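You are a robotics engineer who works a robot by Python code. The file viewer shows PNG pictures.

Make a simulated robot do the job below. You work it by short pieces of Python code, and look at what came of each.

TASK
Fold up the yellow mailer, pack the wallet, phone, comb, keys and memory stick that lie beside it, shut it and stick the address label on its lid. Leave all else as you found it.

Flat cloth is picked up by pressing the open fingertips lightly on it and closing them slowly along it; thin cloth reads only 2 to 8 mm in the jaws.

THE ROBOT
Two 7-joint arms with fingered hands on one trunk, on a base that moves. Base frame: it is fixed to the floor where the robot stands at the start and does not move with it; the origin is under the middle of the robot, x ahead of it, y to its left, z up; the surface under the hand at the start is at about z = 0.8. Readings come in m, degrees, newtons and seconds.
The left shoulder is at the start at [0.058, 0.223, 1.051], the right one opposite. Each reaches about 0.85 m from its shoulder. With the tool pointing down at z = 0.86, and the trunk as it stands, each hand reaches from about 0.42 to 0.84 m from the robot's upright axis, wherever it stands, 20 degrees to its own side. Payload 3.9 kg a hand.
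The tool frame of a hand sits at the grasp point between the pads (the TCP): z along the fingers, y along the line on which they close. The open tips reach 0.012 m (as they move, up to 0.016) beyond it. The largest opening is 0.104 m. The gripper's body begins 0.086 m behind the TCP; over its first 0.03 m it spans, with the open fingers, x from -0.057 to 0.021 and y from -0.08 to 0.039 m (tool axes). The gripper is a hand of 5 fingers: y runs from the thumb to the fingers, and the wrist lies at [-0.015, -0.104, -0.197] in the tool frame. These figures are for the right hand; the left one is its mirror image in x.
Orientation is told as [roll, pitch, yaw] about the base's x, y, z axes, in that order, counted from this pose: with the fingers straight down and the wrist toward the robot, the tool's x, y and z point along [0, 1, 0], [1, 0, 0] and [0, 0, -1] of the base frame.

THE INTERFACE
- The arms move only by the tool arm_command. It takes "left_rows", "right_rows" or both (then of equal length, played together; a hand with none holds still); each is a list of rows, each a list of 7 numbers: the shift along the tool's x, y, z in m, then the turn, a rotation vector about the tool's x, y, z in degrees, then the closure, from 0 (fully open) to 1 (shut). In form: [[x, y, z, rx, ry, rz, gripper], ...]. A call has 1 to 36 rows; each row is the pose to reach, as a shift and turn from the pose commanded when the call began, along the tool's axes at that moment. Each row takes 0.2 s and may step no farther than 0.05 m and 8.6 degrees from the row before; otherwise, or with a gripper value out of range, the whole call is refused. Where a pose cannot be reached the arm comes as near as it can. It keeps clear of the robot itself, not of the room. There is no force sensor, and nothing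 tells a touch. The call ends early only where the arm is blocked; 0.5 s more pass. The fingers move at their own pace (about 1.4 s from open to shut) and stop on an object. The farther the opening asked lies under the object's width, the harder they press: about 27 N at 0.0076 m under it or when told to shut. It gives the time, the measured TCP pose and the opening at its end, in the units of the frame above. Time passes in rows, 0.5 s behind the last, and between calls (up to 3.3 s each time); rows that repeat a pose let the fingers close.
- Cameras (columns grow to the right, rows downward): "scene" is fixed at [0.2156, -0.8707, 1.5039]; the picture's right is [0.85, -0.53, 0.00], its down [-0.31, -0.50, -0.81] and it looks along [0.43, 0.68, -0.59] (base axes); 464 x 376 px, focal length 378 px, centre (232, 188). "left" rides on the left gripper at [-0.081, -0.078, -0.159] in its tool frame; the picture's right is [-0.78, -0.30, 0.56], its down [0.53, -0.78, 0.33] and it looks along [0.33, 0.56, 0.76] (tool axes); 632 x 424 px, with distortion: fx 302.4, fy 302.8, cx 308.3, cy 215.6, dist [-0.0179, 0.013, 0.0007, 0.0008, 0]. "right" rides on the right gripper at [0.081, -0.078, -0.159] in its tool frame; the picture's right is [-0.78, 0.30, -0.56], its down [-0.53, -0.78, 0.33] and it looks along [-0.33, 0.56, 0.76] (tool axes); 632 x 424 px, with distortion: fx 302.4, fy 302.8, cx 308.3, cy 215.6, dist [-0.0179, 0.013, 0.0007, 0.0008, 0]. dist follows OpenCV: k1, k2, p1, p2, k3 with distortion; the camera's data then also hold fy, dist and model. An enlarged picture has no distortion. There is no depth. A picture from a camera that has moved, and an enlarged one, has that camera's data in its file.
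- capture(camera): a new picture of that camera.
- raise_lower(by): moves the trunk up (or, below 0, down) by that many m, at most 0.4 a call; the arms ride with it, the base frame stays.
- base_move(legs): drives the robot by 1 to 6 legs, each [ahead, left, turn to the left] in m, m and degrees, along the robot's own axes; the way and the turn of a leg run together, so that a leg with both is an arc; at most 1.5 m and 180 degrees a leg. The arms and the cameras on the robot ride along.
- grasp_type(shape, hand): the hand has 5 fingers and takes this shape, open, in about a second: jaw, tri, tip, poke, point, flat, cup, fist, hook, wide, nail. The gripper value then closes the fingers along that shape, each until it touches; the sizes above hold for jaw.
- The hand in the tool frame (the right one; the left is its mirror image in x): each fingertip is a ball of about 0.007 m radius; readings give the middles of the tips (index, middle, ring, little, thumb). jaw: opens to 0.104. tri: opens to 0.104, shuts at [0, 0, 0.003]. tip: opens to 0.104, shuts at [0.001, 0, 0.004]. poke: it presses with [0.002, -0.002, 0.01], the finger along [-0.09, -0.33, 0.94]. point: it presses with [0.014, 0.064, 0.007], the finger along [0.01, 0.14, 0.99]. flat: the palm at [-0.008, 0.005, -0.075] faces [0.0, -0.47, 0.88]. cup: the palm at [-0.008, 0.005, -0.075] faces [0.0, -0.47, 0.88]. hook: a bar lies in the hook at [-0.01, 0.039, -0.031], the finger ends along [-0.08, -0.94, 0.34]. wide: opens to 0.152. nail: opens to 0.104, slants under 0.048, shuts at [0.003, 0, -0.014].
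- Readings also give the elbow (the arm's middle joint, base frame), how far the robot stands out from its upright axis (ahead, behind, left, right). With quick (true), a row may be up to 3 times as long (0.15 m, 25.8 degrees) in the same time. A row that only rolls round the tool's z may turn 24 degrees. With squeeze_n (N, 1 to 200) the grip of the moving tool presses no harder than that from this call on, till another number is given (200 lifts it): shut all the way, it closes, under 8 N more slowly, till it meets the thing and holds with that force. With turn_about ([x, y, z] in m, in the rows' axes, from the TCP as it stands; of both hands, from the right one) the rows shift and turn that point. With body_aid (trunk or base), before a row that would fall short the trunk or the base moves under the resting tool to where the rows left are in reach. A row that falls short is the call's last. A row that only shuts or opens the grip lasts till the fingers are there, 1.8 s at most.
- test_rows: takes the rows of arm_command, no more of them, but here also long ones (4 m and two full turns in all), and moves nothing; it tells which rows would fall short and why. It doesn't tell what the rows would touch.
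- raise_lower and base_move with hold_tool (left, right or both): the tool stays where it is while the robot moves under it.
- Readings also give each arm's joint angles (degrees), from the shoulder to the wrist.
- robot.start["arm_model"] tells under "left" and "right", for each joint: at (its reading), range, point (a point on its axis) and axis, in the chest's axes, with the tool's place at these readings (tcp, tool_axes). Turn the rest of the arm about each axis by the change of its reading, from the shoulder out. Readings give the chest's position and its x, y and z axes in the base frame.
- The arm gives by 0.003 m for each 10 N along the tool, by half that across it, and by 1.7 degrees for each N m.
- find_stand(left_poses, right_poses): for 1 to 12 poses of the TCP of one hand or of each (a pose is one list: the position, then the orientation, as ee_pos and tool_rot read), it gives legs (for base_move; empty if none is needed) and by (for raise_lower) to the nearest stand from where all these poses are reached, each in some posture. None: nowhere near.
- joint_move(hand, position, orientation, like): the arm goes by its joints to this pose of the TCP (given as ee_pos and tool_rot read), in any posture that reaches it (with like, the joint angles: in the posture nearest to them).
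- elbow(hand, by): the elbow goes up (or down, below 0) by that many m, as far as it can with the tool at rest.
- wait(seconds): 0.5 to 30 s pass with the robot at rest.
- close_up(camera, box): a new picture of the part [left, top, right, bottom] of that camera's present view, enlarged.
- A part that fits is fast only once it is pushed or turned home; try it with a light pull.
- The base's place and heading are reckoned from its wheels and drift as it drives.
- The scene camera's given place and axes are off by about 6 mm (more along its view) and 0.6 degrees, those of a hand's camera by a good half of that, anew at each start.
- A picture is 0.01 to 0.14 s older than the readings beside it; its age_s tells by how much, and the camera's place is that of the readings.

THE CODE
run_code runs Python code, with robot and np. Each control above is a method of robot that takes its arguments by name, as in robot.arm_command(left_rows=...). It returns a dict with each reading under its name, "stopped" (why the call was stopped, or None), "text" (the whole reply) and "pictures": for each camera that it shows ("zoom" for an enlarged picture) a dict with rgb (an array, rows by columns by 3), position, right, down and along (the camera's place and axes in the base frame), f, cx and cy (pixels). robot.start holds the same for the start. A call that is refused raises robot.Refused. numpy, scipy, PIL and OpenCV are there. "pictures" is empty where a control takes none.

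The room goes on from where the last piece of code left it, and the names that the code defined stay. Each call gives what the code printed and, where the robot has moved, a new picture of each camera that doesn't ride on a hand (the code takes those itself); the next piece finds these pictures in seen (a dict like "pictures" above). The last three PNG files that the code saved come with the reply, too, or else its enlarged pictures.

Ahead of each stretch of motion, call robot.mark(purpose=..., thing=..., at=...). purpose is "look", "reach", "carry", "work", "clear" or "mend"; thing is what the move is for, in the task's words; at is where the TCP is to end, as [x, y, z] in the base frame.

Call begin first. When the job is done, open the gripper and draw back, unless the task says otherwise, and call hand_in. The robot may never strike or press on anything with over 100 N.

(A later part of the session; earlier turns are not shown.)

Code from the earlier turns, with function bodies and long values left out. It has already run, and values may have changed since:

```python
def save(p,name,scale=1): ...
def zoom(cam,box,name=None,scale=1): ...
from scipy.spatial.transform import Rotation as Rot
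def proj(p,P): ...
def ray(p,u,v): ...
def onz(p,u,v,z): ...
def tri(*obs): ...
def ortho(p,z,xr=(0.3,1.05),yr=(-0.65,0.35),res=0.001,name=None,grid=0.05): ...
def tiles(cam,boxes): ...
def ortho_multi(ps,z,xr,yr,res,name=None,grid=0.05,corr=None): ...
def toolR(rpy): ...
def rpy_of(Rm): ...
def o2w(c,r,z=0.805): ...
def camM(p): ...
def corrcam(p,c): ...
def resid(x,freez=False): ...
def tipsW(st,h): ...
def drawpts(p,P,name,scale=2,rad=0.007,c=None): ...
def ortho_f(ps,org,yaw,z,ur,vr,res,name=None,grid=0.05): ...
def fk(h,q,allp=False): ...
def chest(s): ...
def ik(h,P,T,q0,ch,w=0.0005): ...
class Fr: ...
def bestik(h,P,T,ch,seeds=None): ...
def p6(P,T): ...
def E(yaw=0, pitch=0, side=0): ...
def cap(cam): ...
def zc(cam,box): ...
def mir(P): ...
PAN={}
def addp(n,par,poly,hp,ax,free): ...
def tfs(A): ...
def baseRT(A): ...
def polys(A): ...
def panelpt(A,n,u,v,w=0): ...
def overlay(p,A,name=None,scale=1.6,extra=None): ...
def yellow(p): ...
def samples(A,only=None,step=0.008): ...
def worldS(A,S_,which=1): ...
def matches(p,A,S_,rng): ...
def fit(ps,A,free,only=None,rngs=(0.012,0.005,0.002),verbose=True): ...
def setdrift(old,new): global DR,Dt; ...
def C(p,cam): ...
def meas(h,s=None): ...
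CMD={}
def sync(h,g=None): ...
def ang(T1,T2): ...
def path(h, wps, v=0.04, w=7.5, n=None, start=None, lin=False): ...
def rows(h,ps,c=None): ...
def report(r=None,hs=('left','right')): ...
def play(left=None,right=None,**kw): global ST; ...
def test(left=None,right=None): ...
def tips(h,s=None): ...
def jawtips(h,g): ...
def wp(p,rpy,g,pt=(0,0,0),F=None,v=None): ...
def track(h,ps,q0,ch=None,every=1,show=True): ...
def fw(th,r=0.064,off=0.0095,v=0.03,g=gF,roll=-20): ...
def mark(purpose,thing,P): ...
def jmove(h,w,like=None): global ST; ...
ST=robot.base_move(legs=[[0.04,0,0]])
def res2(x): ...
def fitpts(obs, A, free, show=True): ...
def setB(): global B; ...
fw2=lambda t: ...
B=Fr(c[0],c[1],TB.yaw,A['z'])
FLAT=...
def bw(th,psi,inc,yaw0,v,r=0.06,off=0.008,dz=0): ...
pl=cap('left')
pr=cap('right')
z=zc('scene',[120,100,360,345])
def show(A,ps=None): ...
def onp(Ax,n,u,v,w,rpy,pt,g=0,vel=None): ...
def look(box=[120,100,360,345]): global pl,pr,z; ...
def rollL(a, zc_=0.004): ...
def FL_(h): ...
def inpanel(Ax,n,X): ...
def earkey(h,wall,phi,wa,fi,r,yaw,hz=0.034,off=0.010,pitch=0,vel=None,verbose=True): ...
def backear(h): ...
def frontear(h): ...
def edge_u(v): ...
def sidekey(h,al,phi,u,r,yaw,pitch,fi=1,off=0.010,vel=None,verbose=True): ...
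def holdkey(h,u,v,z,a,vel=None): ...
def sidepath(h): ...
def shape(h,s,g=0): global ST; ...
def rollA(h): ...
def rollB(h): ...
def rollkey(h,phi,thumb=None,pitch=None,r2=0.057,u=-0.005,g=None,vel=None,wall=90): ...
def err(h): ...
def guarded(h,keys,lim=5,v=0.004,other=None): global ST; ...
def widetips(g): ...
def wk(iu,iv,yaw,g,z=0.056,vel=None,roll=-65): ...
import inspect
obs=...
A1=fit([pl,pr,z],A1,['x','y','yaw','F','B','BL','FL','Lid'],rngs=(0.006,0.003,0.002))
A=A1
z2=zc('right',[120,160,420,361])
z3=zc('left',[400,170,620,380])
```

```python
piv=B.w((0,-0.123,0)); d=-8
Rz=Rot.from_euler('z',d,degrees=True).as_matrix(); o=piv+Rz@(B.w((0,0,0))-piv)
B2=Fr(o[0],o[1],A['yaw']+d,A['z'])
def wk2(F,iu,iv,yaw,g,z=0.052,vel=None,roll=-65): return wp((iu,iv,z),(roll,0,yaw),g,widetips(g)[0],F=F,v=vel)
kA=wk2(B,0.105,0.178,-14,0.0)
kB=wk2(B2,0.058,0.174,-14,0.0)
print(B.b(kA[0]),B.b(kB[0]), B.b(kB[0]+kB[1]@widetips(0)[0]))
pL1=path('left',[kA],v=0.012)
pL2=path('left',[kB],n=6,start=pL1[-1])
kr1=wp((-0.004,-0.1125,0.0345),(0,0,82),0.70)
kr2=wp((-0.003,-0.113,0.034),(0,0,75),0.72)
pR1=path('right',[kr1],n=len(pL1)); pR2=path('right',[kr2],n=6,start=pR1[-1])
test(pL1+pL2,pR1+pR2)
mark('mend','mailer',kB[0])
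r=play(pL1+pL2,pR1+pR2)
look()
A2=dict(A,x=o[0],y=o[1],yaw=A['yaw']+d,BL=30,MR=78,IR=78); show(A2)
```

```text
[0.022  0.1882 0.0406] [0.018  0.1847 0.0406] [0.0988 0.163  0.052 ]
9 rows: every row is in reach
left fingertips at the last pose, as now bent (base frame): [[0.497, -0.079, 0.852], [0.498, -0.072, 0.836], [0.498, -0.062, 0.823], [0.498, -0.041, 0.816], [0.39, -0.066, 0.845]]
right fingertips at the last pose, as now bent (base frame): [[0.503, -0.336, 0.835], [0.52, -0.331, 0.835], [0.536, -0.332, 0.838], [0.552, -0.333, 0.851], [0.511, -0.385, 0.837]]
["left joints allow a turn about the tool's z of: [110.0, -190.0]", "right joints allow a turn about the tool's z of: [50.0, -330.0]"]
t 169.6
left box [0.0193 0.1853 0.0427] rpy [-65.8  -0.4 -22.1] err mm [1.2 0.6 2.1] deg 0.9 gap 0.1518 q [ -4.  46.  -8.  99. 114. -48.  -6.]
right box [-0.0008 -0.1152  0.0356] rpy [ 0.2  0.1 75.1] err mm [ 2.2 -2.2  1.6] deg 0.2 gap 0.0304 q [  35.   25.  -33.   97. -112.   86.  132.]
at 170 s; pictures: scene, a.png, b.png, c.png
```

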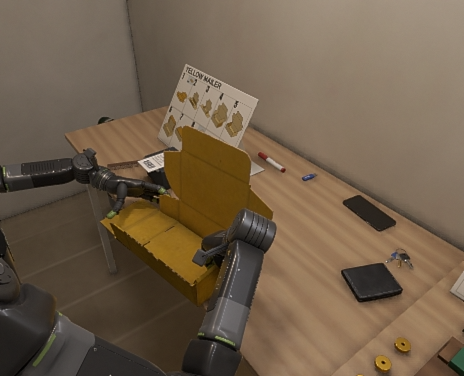

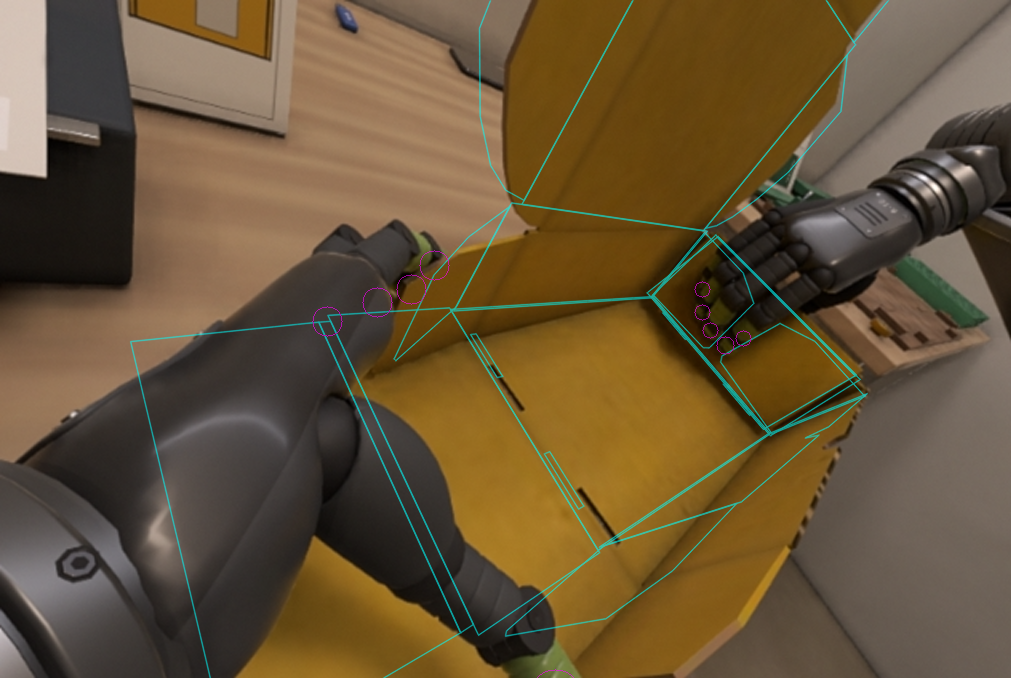

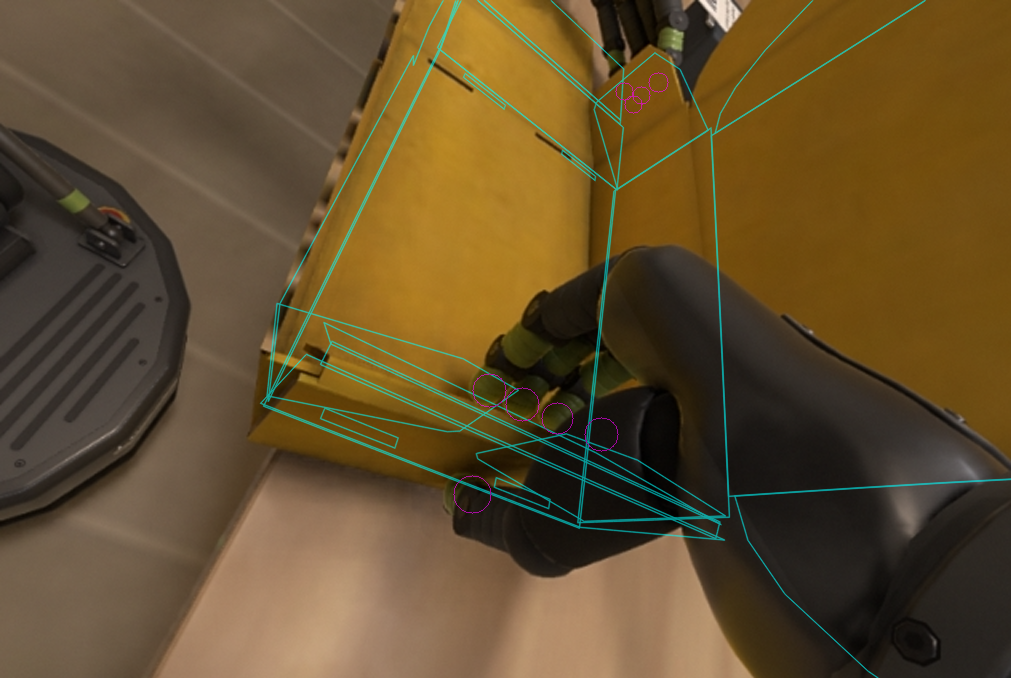

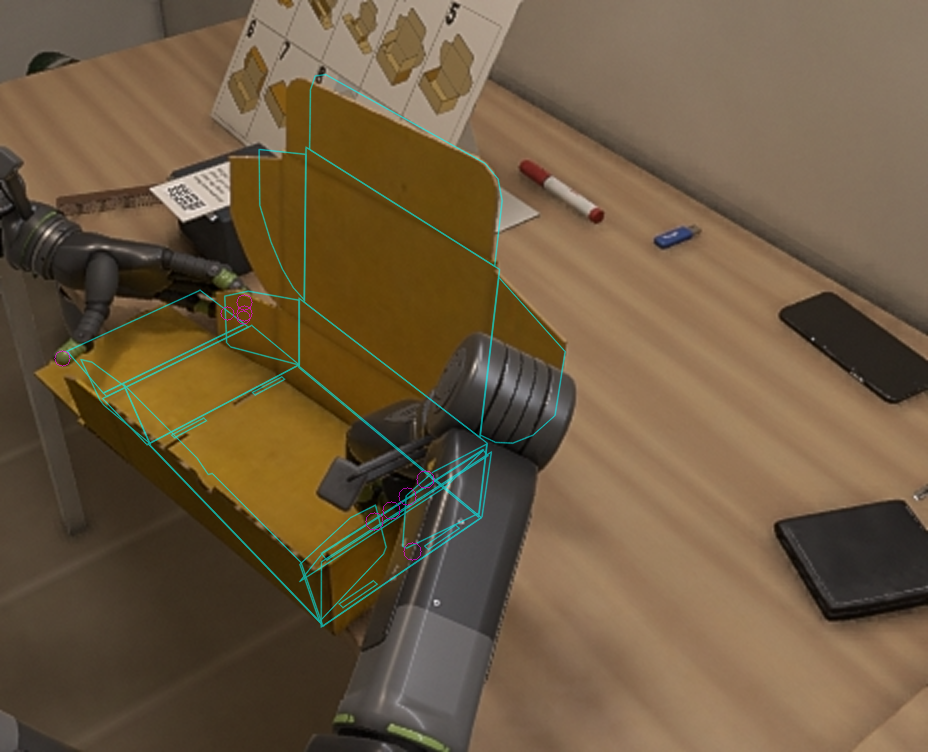

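```python
obs=[(z,2,(36,371),'IL',-0.073,0.286),(z,2,(65,377),'FL',-0.1385,0.197),(z,2,(333,636),'base',-0.0787,-0.125),
     (pl,1.6,(523,410),'base',0.0255,0.119),(pl,1.6,(581,489),'base',-0.0255,0.119),(pl,1.6,(618,542),'base',-0.058,0.119),
     (pr,1.6,(430,61),'base',-0.058,0.119),(pr,1.6,(472,90),'base',-0.0255,0.119),(pr,1.6,(536,135),'base',0.0255,0.119)]
A1=fitpts(obs,dict(A,yaw=13,BL=12,MR=78,IR=78),['x','y','yaw','F','FL'])
A1=fit([pl,pr,z],A1,['x','y','yaw','F','B','BL','FL','Lid','pitch','roll'],rngs=(0.006,0.003,0.002))
A=A1; setB(); show(A); report()
print(B.b(tips('left'))); print(B.b(tips('right'))); print(ST['right_fingertips'])
```

```text
{'x': 0.4836, 'y': -0.2528, 'yaw': 13.9186, 'F': 83.8104, 'FL': -0.6168} res mm [-0.7  2.9 -0.6 -0.9 -1.6 -0.1  0.4 -1.  -1.  -1.7  0.2 -0.5 -0.6 -0.5  1.   0.8 -0.1 -0.2]
{'x': 0.484, 'y': -0.2514, 'yaw': 14.3589, 'F': 82.5619, 'B': 83.9568, 'BL': 7.4875, 'FL': 0.3195, 'Lid': 0.1269, 'pitch': -0.1181, 'roll': 0.2144} n 355 med mm 0.72
left box [0.0061 0.1886 0.0427] rpy [-65.8  -0.4 -19.7] err mm [1.2 0.6 2.1] deg 0.9 gap 0.1518 q [ -4.  46.  -8.  99. 114. -48.  -6.]
right box [-0.001  -0.1125  0.0356] rpy [ 0.2  0.1 77.5] err mm [ 2.3 -2.1  1.6] deg 0.2 gap 0.0304 q [  35.   25.  -33.   97. -112.   86.  132.]
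[[ 0.0882  0.1711  0.0545]
 [ 0.0895  0.1757  0.0381]
 [ 0.0954  0.1859  0.0247]
 [ 0.0946  0.2103  0.0165]
 [-0.0675  0.23    0.0487]]
[[-0.0025 -0.0917  0.032 ]
 [ 0.0146 -0.0926  0.0316]
 [ 0.0304 -0.095   0.0358]
 [ 0.045  -0.1001  0.0478]
 [-0.0044 -0.134   0.0328]]
[[0.006, 0.02, 0.0036], [-0.0109, 0.0228, 0.0039], [-0.0269, 0.0239, -0.0003], [-0.0422, 0.022, -0.0124], [-0.0013, -0.0217, 0.0028]]
at 170 s; pictures: a.png, b.png, c.png
```

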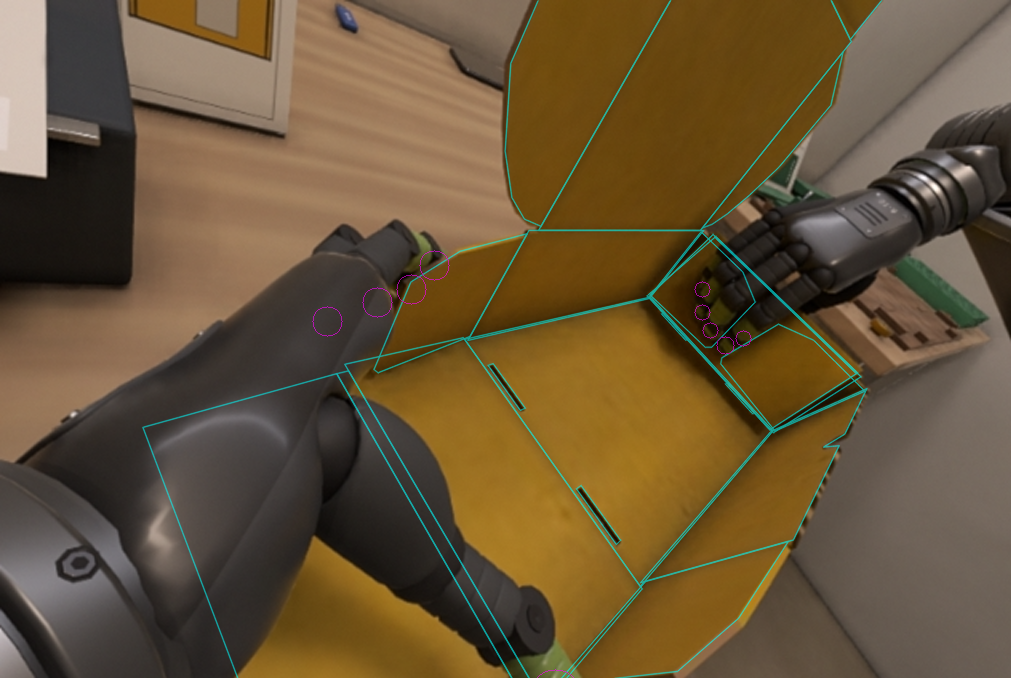

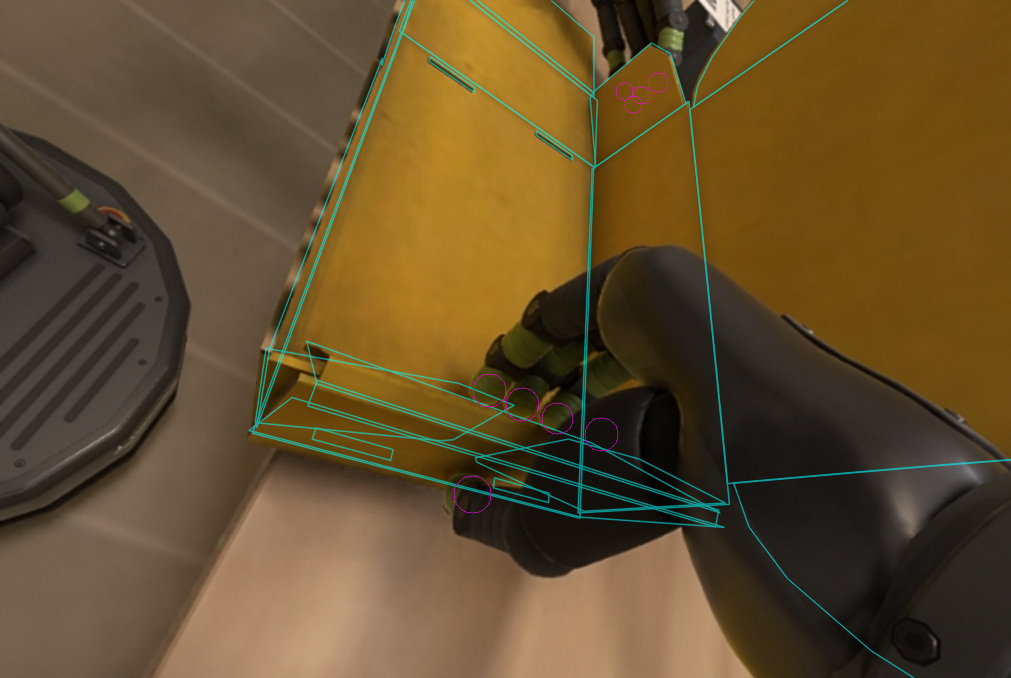

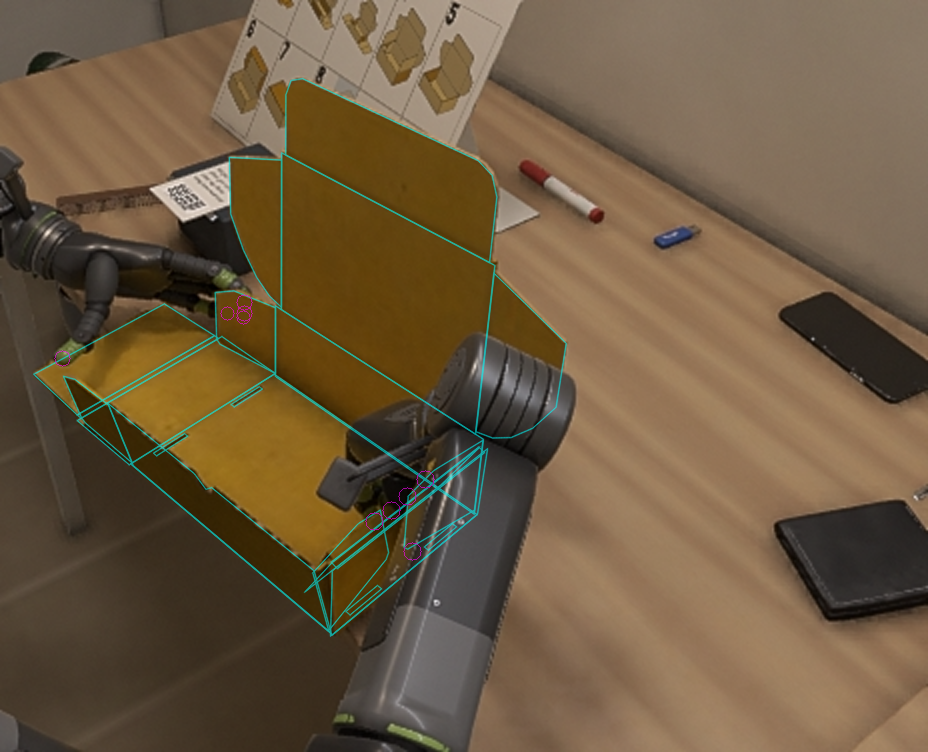

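```python
kl=(CMD['left'][0]+B.R@np.array([0.0,-0.005,-0.002]),CMD['left'][1],0)
kr=(CMD['right'][0]+B.R@np.array([0.001,-0.003,0]),CMD['right'][1],0.80)
mark('work','mailer',kl[0])
r=play(path('left',[kl],n=4),path('right',[kr],n=4))
look(); show(A); print(ST['right_fingertips'])
```

```text
["left joints allow a turn about the tool's z of: [140.0, -190.0]", "right joints allow a turn about the tool's z of: [50.0, -330.0]"]
t 170.9
left box [0.0063 0.1818 0.041 ] rpy [-65.8  -0.4 -19.6] err mm [ 1.5 -1.2  2.4] deg 0.9 gap 0.1519 q [ -4.  45.  -9.  99. 113. -48.  -6.]
right box [-0.0025 -0.1131  0.0336] rpy [ 0.3  0.3 77.4] err mm [-0.2  0.3 -0.4] deg 0.4 gap 0.0229 q [  35.   25.  -33.   97. -112.   86.  132.]
[[0.0053, 0.015, 0.0037], [-0.0105, 0.0191, 0.0026], [-0.0271, 0.0217, -0.0001], [-0.0422, 0.0198, -0.0116], [0.0006, -0.0158, 0.0016]]
at 171 s; pictures: scene, a.png, b.png, c.png
```

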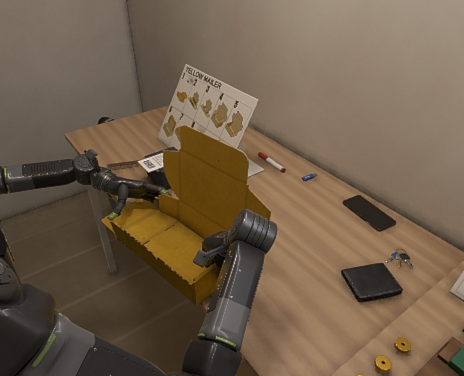

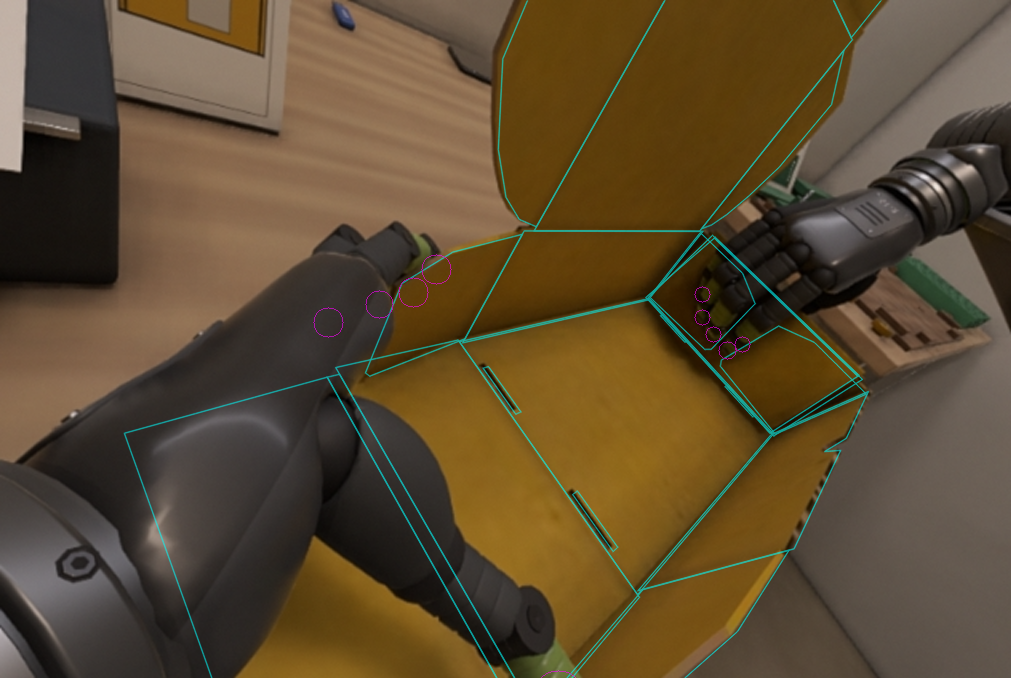

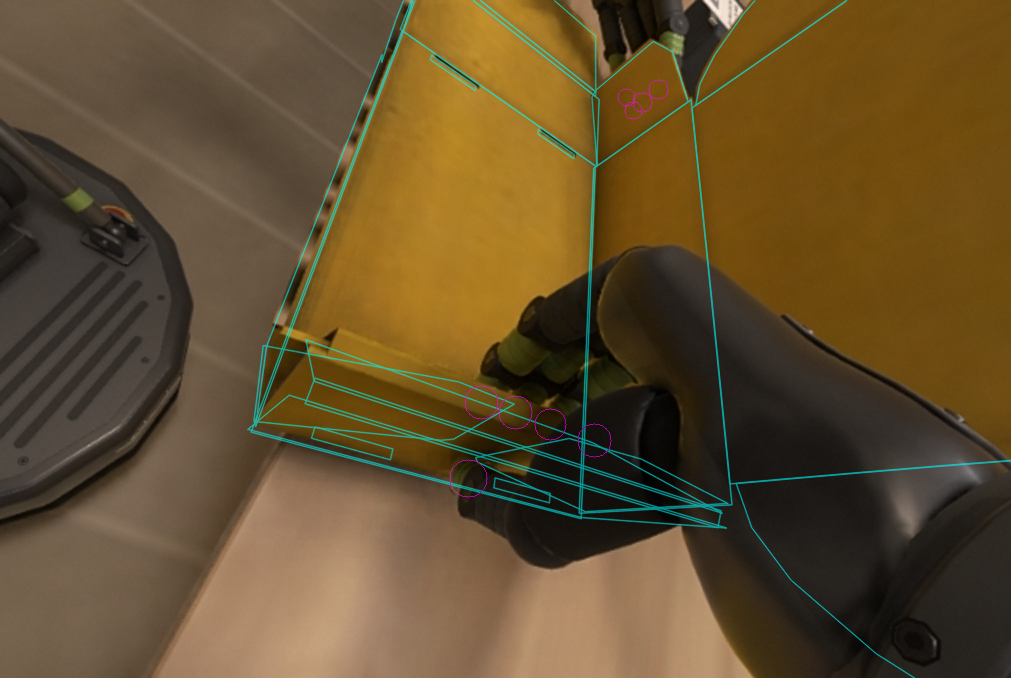

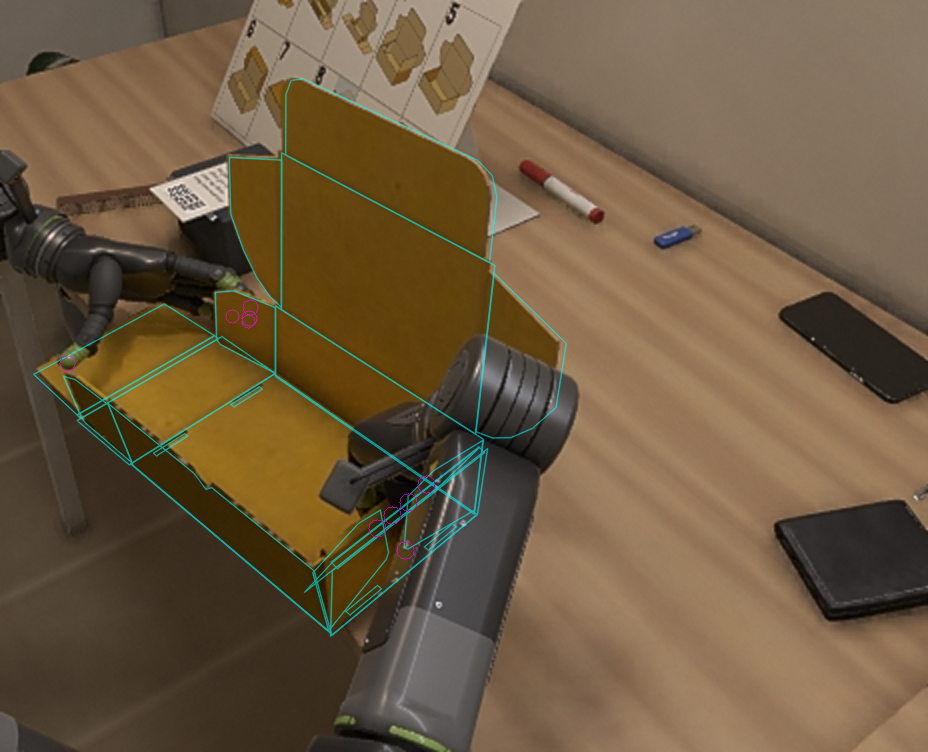

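```python
A1=fit([pl,pr,z],A,['x','y','yaw','F','B','BL','FL','Lid','pitch','roll'],rngs=(0.006,0.003,0.002))
A=A1; setB(); report(); print(B.b(tips('right')))
z2=zc('right',[120,160,420,361]); save(z2,'a.png',1.5)
z3=zc('left',[380,120,580,320]); save(z3,'b.png',1.5)
z4=zc('scene',[180,225,260,315]); save(z4,'c.png',1.5)
```

```text
{'x': 0.485, 'y': -0.2481, 'yaw': 13.7764, 'F': 82.3999, 'B': 85.2012, 'BL': 9.9892, 'FL': -3.3586, 'Lid': -0.345, 'pitch': -0.2991, 'roll': 0.0028} n 318 med mm 0.59
left box [0.0028 0.1789 0.041 ] rpy [-65.8  -0.4 -19. ] err mm [ 1.5 -1.1  2.4] deg 0.9 gap 0.1519 q [ -4.  45.  -9.  99. 113. -48.  -6.]
right box [-0.0031 -0.1161  0.0336] rpy [ 0.3  0.3 78. ] err mm [-0.2  0.3 -0.4] deg 0.4 gap 0.0229 q [  35.   25.  -33.   97. -112.   86.  132.]
[[-0.0052 -0.1003  0.0298]
 [ 0.0112 -0.0996  0.0308]
 [ 0.028  -0.1005  0.0334]
 [ 0.0424 -0.1054  0.0449]
 [-0.0069 -0.1314  0.0321]]
at 171 s; pictures: a.png, b.png, c.png
```

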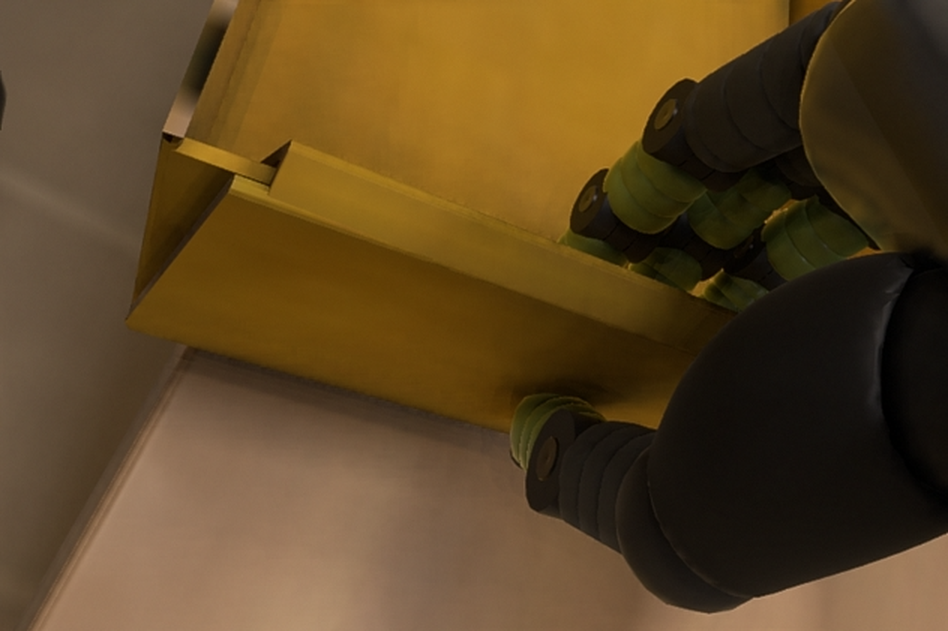

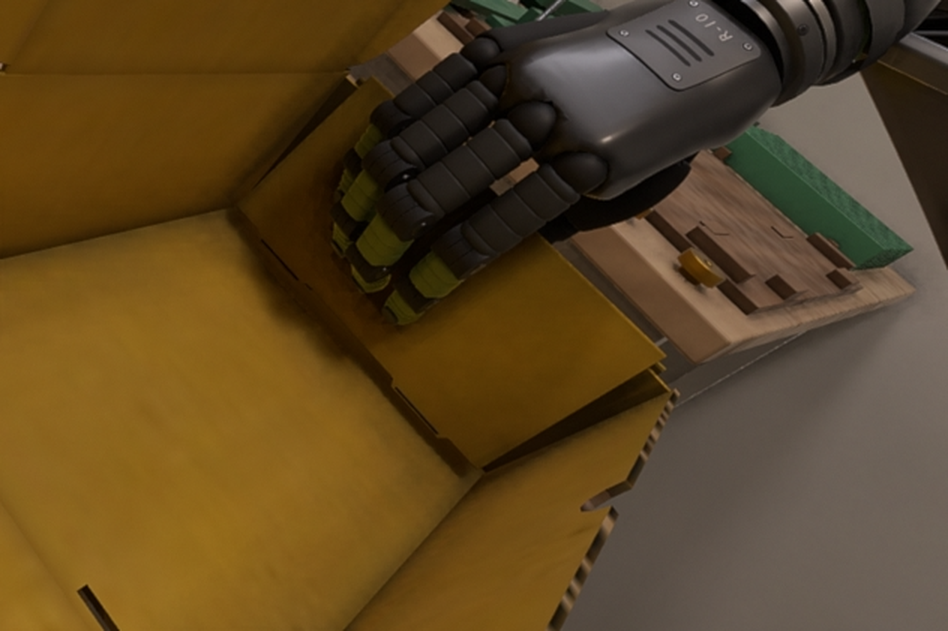

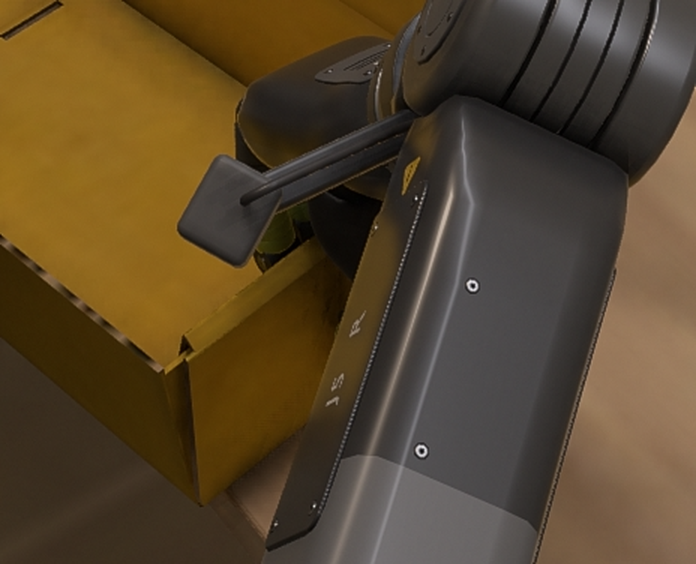

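```python
mark('work','mailer',B.w((-0.003,-0.1215,0.028)))
ok=guarded('right',[wp((-0.003,-0.119,0.031),(0,0,78),0.88),wp((-0.003,-0.121,0.029),(0,0,79),0.96)])
look(); print(ST['right_fingertips'])
z2=zc('right',[120,160,420,361]); save(z2,'a.png',1.5)
z3=zc('left',[380,120,580,320]); save(z3,'b.png',1.5)
save(z,'c.png',2)
```

```text
t 171.7 tcp [-0.0028 -0.1195  0.0326] err [ 0.2 -0.5  1.6] gap 0.0196 mid tip [ 0.0117 -0.1048  0.0291] thumb [-0.0051 -0.1325  0.032 ]
t 172.3 tcp [-0.0027 -0.12    0.0322] err [0.3 1.  3.2] gap 0.0195 mid tip [ 0.0115 -0.1051  0.0289] thumb [-0.0049 -0.1319  0.0305]
[[0.006, 0.0131, 0.0032], [-0.0111, 0.0173, 0.0034], [-0.027, 0.0198, -0.0004], [-0.0415, 0.0199, -0.013], [-0.0001, -0.0121, 0.0017]]
at 172 s; pictures: scene, a.png, b.png, c.png
```

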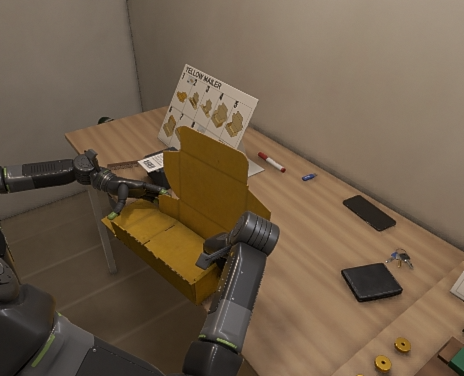

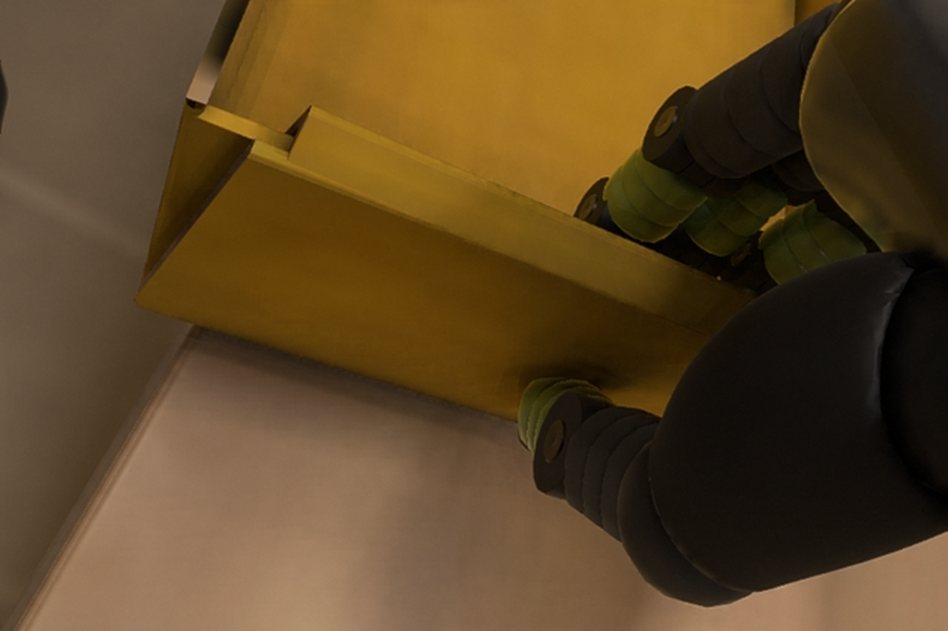

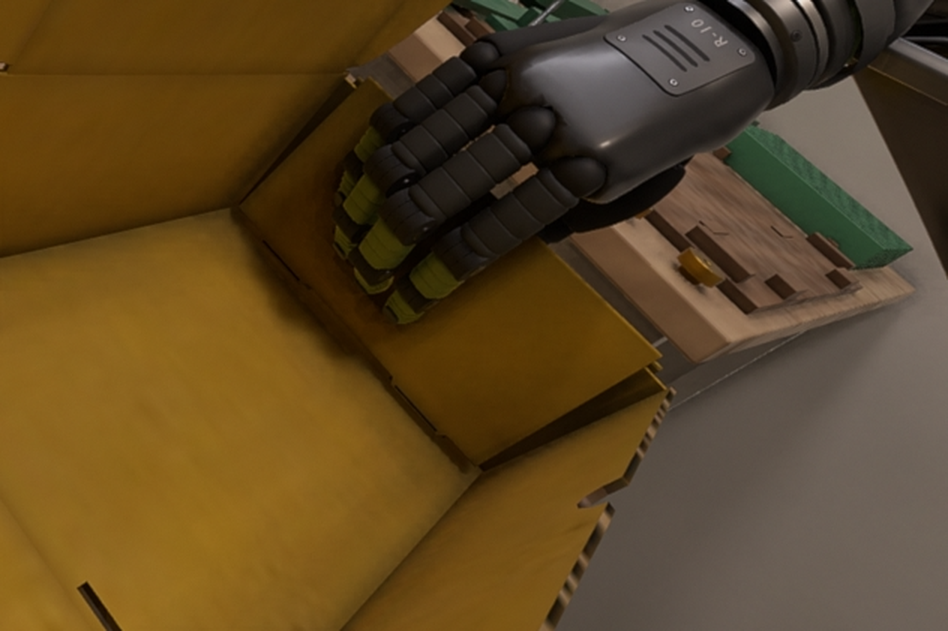

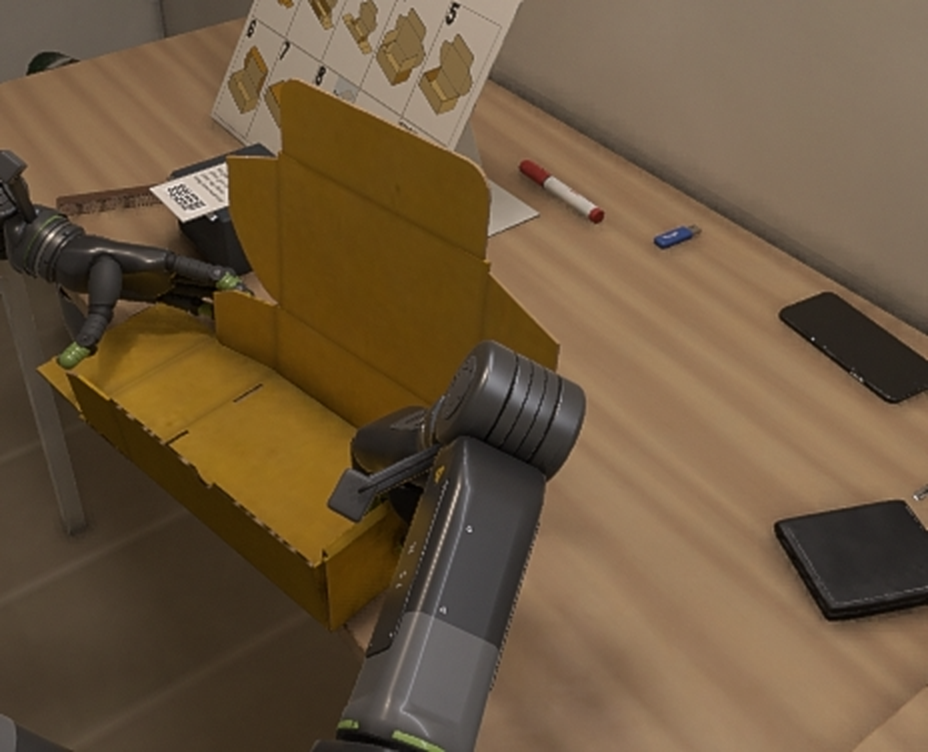

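```python
A=fit([pl,pr,z],A,['x','y','yaw','F','B','BL','FL','Lid'],rngs=(0.004,0.002)); setB()
print(B.b(tips('left')))
k=wk2(B,0.070,0.170,-16,0.0,z=0.050)
mark('work','mailer',k[0])
r=play(path('left',[k],v=0.005))
look(); A=fit([pl,pr,z],dict(A,BL=20),['x','y','yaw','F','B','BL','FL','Lid'],rngs=(0.008,0.004,0.002)); setB(); show(A); print(B.b(tips('left')))
```

```text
{'x': 0.4851, 'y': -0.2488, 'yaw': 13.6813, 'F': 83.3309, 'B': 84.6794, 'BL': 11.0492, 'FL': -5.027, 'Lid': 0.9941} n 319 med mm 0.68
[[ 0.0831  0.1631  0.0528]
 [ 0.0859  0.1682  0.0364]
 [ 0.0918  0.1785  0.023 ]
 [ 0.0913  0.2033  0.0156]
 [-0.0717  0.2203  0.047 ]]
["left joints allow a turn about the tool's z of: [150.0, -180.0]"]
t 173.3
left box [-0.0119  0.1835  0.0414] rpy [-66.   -0.4 -16.2] err mm [0.6 0.4 2.8] deg 1.1 gap 0.1519 q [ -9.  47.  -8. 103. 114. -43.  -5.]
right box [-0.0034 -0.1194  0.0334] rpy [-0.1 -0.1 79.3] err mm [-0.7  0.9  4.4] deg 0.3 gap 0.0187 q [  34.   25.  -32.   96. -111.   87.  130.]
{'x': 0.4822, 'y': -0.2499, 'yaw': 14.8483, 'F': 84.0811, 'B': 84.5551, 'BL': 15.2994, 'FL': -3.0082, 'Lid': 0.797} n 315 med mm 0.69
[[ 0.0773  0.1694  0.0525]
 [ 0.0787  0.1746  0.0367]
 [ 0.0843  0.185   0.0233]
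 [ 0.0843  0.2104  0.0165]
 [-0.0803  0.2225  0.0474]]
at 173 s; pictures: scene, a.png, b.png, c.png
```

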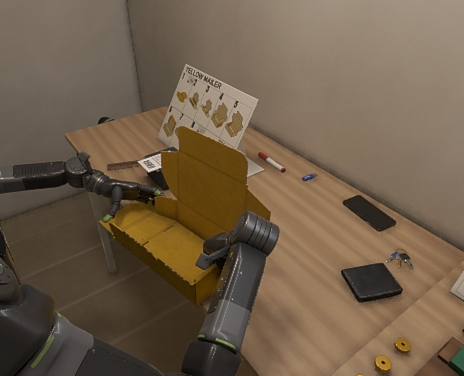

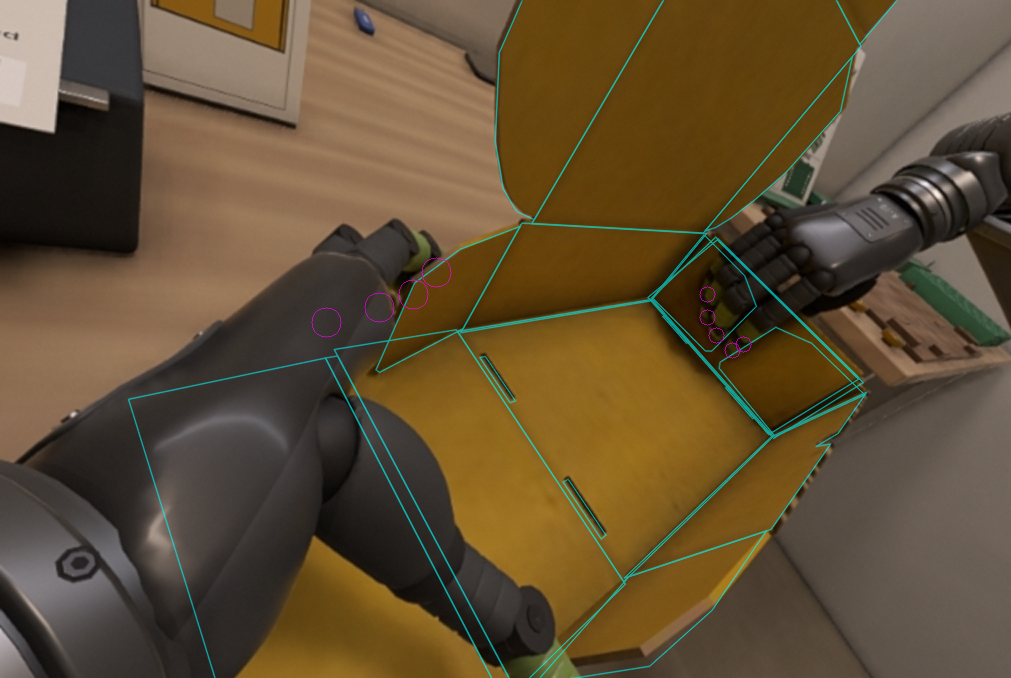

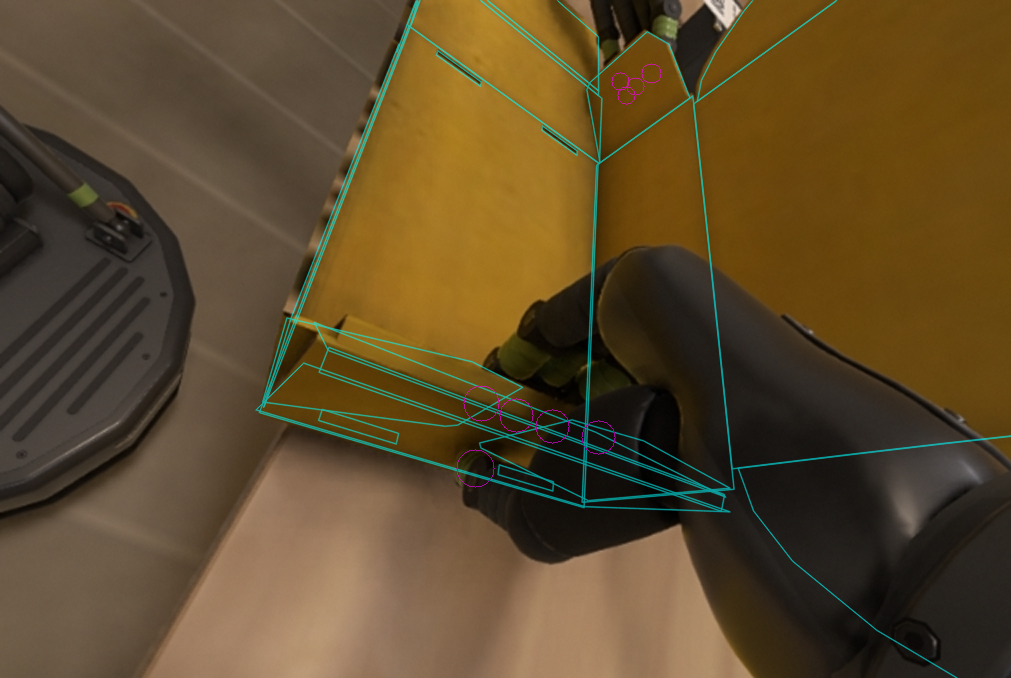

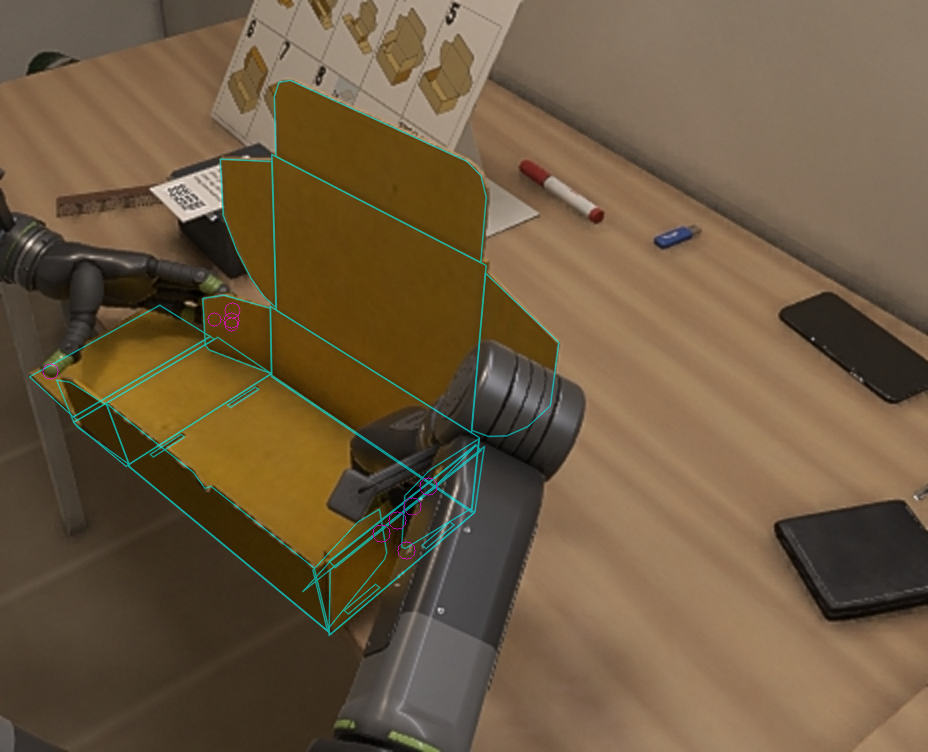

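```python
k1=wk2(B,0.073,0.180,-13,0.0,z=0.049); k2=wk2(B,0.058,0.181,-11,0.0,z=0.049)
kr=(CMD['right'][0],Rot.from_euler('z',-2,degrees=True).as_matrix()@CMD['right'][1],CMD['right'][2])
mark('work','mailer',k2[0])
pL=path('left',[k1,k2],v=0.007)
r=play(pL,path('right',[kr],n=len(pL)))
look(); A=fit([pl,pr,z],dict(A,BL=26),['x','y','yaw','F','B','BL','FL','Lid'],rngs=(0.008,0.004,0.002)); setB(); show(A); print(B.b(tips('left')))
```

```text
["left joints allow a turn about the tool's z of: [170.0, -10.0]", "right joints allow a turn about the tool's z of: [50.0, -330.0]"]
t 175.4
left box [-0.024   0.1861  0.0406] rpy [-66.1  -0.6 -10.9] err mm [ 1.4 -0.8  3. ] deg 1.3 gap 0.1519 q [-18.  47.  -4. 110. 111. -34.  -3.]
right box [-0.0025 -0.1207  0.0321] rpy [ 0.1 -0.1 76.4] err mm [-0.4 -0.8  3.1] deg 0.4 gap 0.0177 q [  34.   25.  -32.   97. -112.   86.  131.]
{'x': 0.4835, 'y': -0.25, 'yaw': 15.0639, 'F': 83.2932, 'B': 85.5356, 'BL': 28.9987, 'FL': 0.6813, 'Lid': -0.1706} n 311 med mm 0.59
[[ 0.0579  0.1819  0.0527]
 [ 0.0598  0.1861  0.0362]
 [ 0.0643  0.197   0.0227]
 [ 0.0619  0.2225  0.0147]
 [-0.1035  0.2167  0.0463]]
at 175 s; pictures: scene, a.png, b.png, c.png
```

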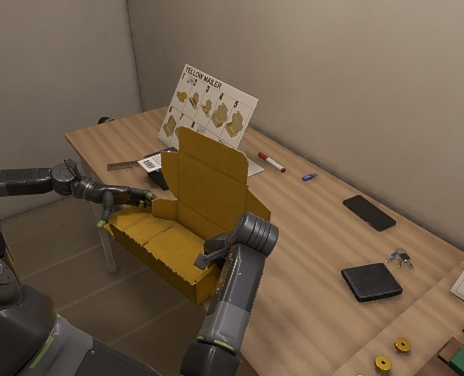

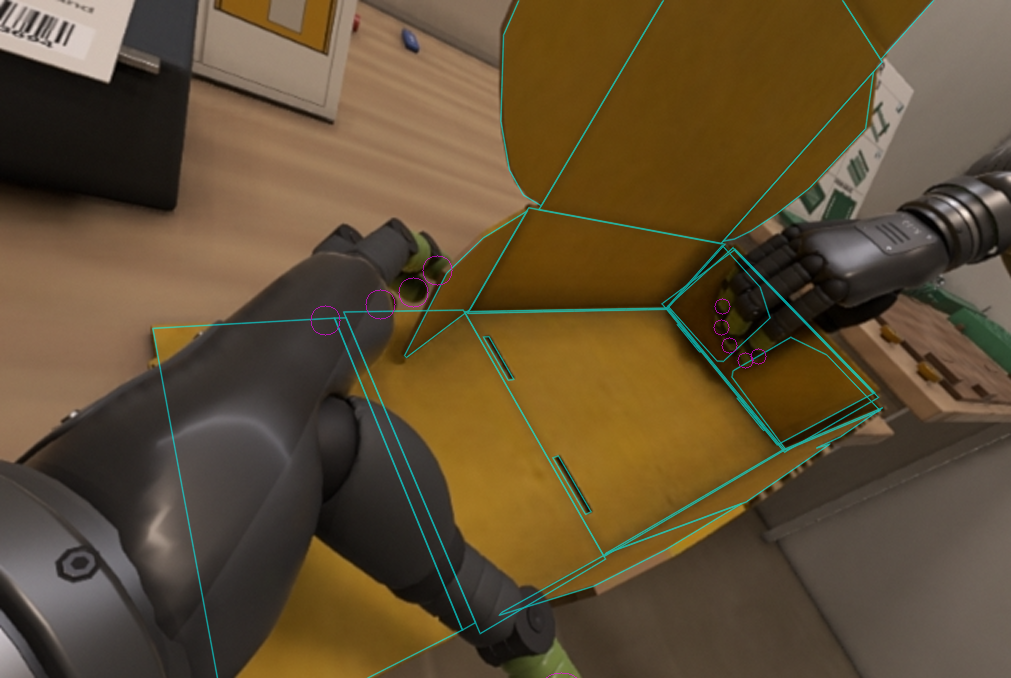

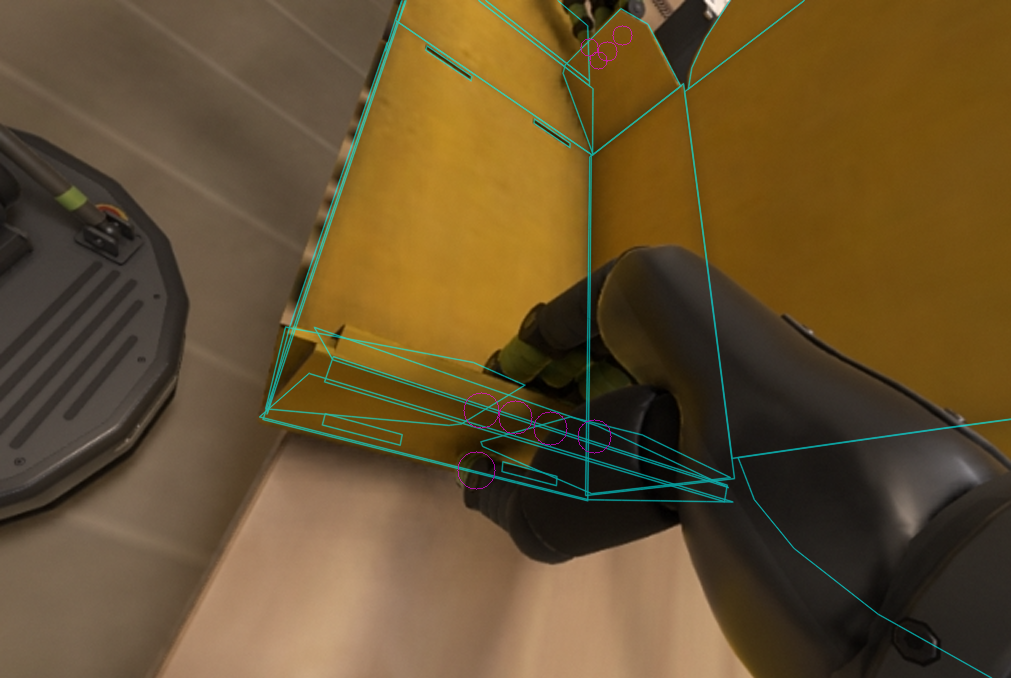

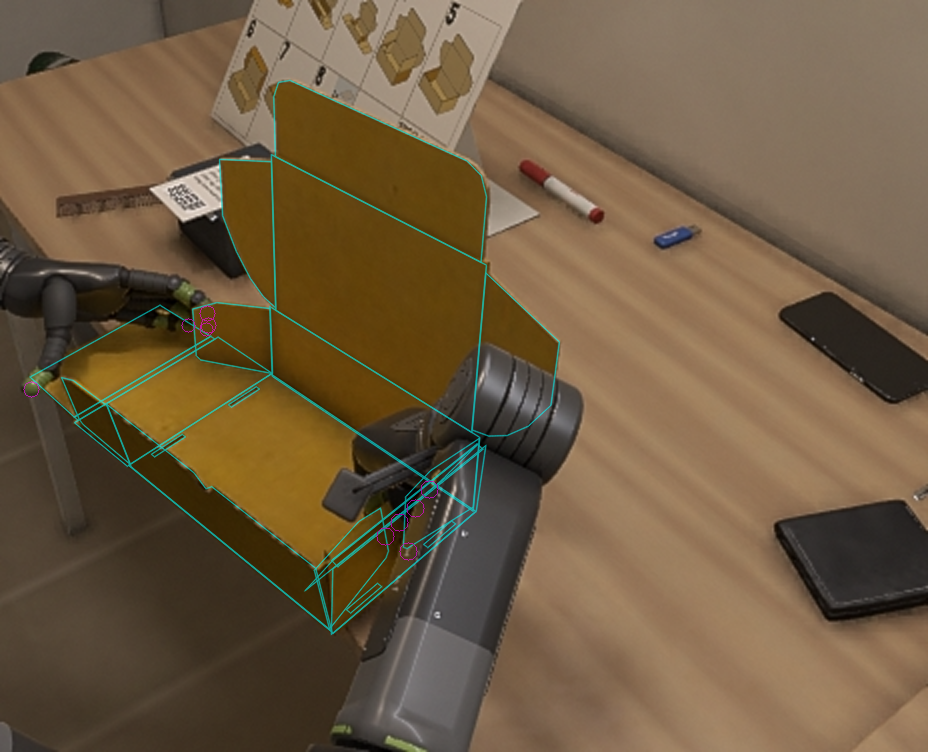

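```python
ks=[wk2(B,0.058,0.179,-1.5,0.0,z=0.051),wk2(B,0.058,0.171,0,0.15,z=0.055),wk2(B,0.056,0.162,0,0.355,z=0.058)]
for k in ks: print(B.b(k[0]+widetips(k[2])@k[1].T))
pL=path('left',ks,v=0.008,w=4)
mark('work','mailer',ks[-1][0])
r=play(pL)
look(); A=fit([pl,pr,z],dict(A,BL=42,FL=42),['x','y','yaw','F','B','BL','FL','Lid'],rngs=(0.008,0.004,0.002)); setB(); show(A); print(B.b(tips('left')))
```

```text
[[ 0.058   0.179   0.051 ]
 [-0.1079  0.1859  0.0456]]
[[ 0.058   0.171   0.055 ]
 [-0.0852  0.1735  0.0496]]
[[ 0.056   0.162   0.058 ]
 [-0.056   0.1645  0.0526]]
["left joints allow a turn about the tool's z of: [0.0, 0.0]"]
t 177.3
left box [0.0024 0.1672 0.0563] rpy [-65.9  -0.3  -0.4] err mm [ 2.4 -0.1  2.5] deg 1.0 gap 0.1452 q [-15.  54. -14. 116.  90. -13.  25.]
right box [-0.0029 -0.1223  0.0328] rpy [ 0.1  0.  75.6] err mm [ 0.9 -2.8  3.8] deg 0.1 gap 0.0169 q [  34.   26.  -32.   96. -112.   86.  132.]
{'x': 0.481, 'y': -0.2539, 'yaw': 14.9541, 'F': 87.9061, 'B': 87.8996, 'BL': 42.6597, 'FL': 37.7365, 'Lid': -6.8551} n 118 med mm 1.28
[[ 0.0814  0.1766  0.0666]
 [ 0.0831  0.1824  0.0512]
 [ 0.079   0.1891  0.0362]
 [ 0.0741  0.2137  0.0292]
 [-0.0727  0.1809  0.0604]]
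at 177 s; pictures: scene, a.png, b.png, c.png
```

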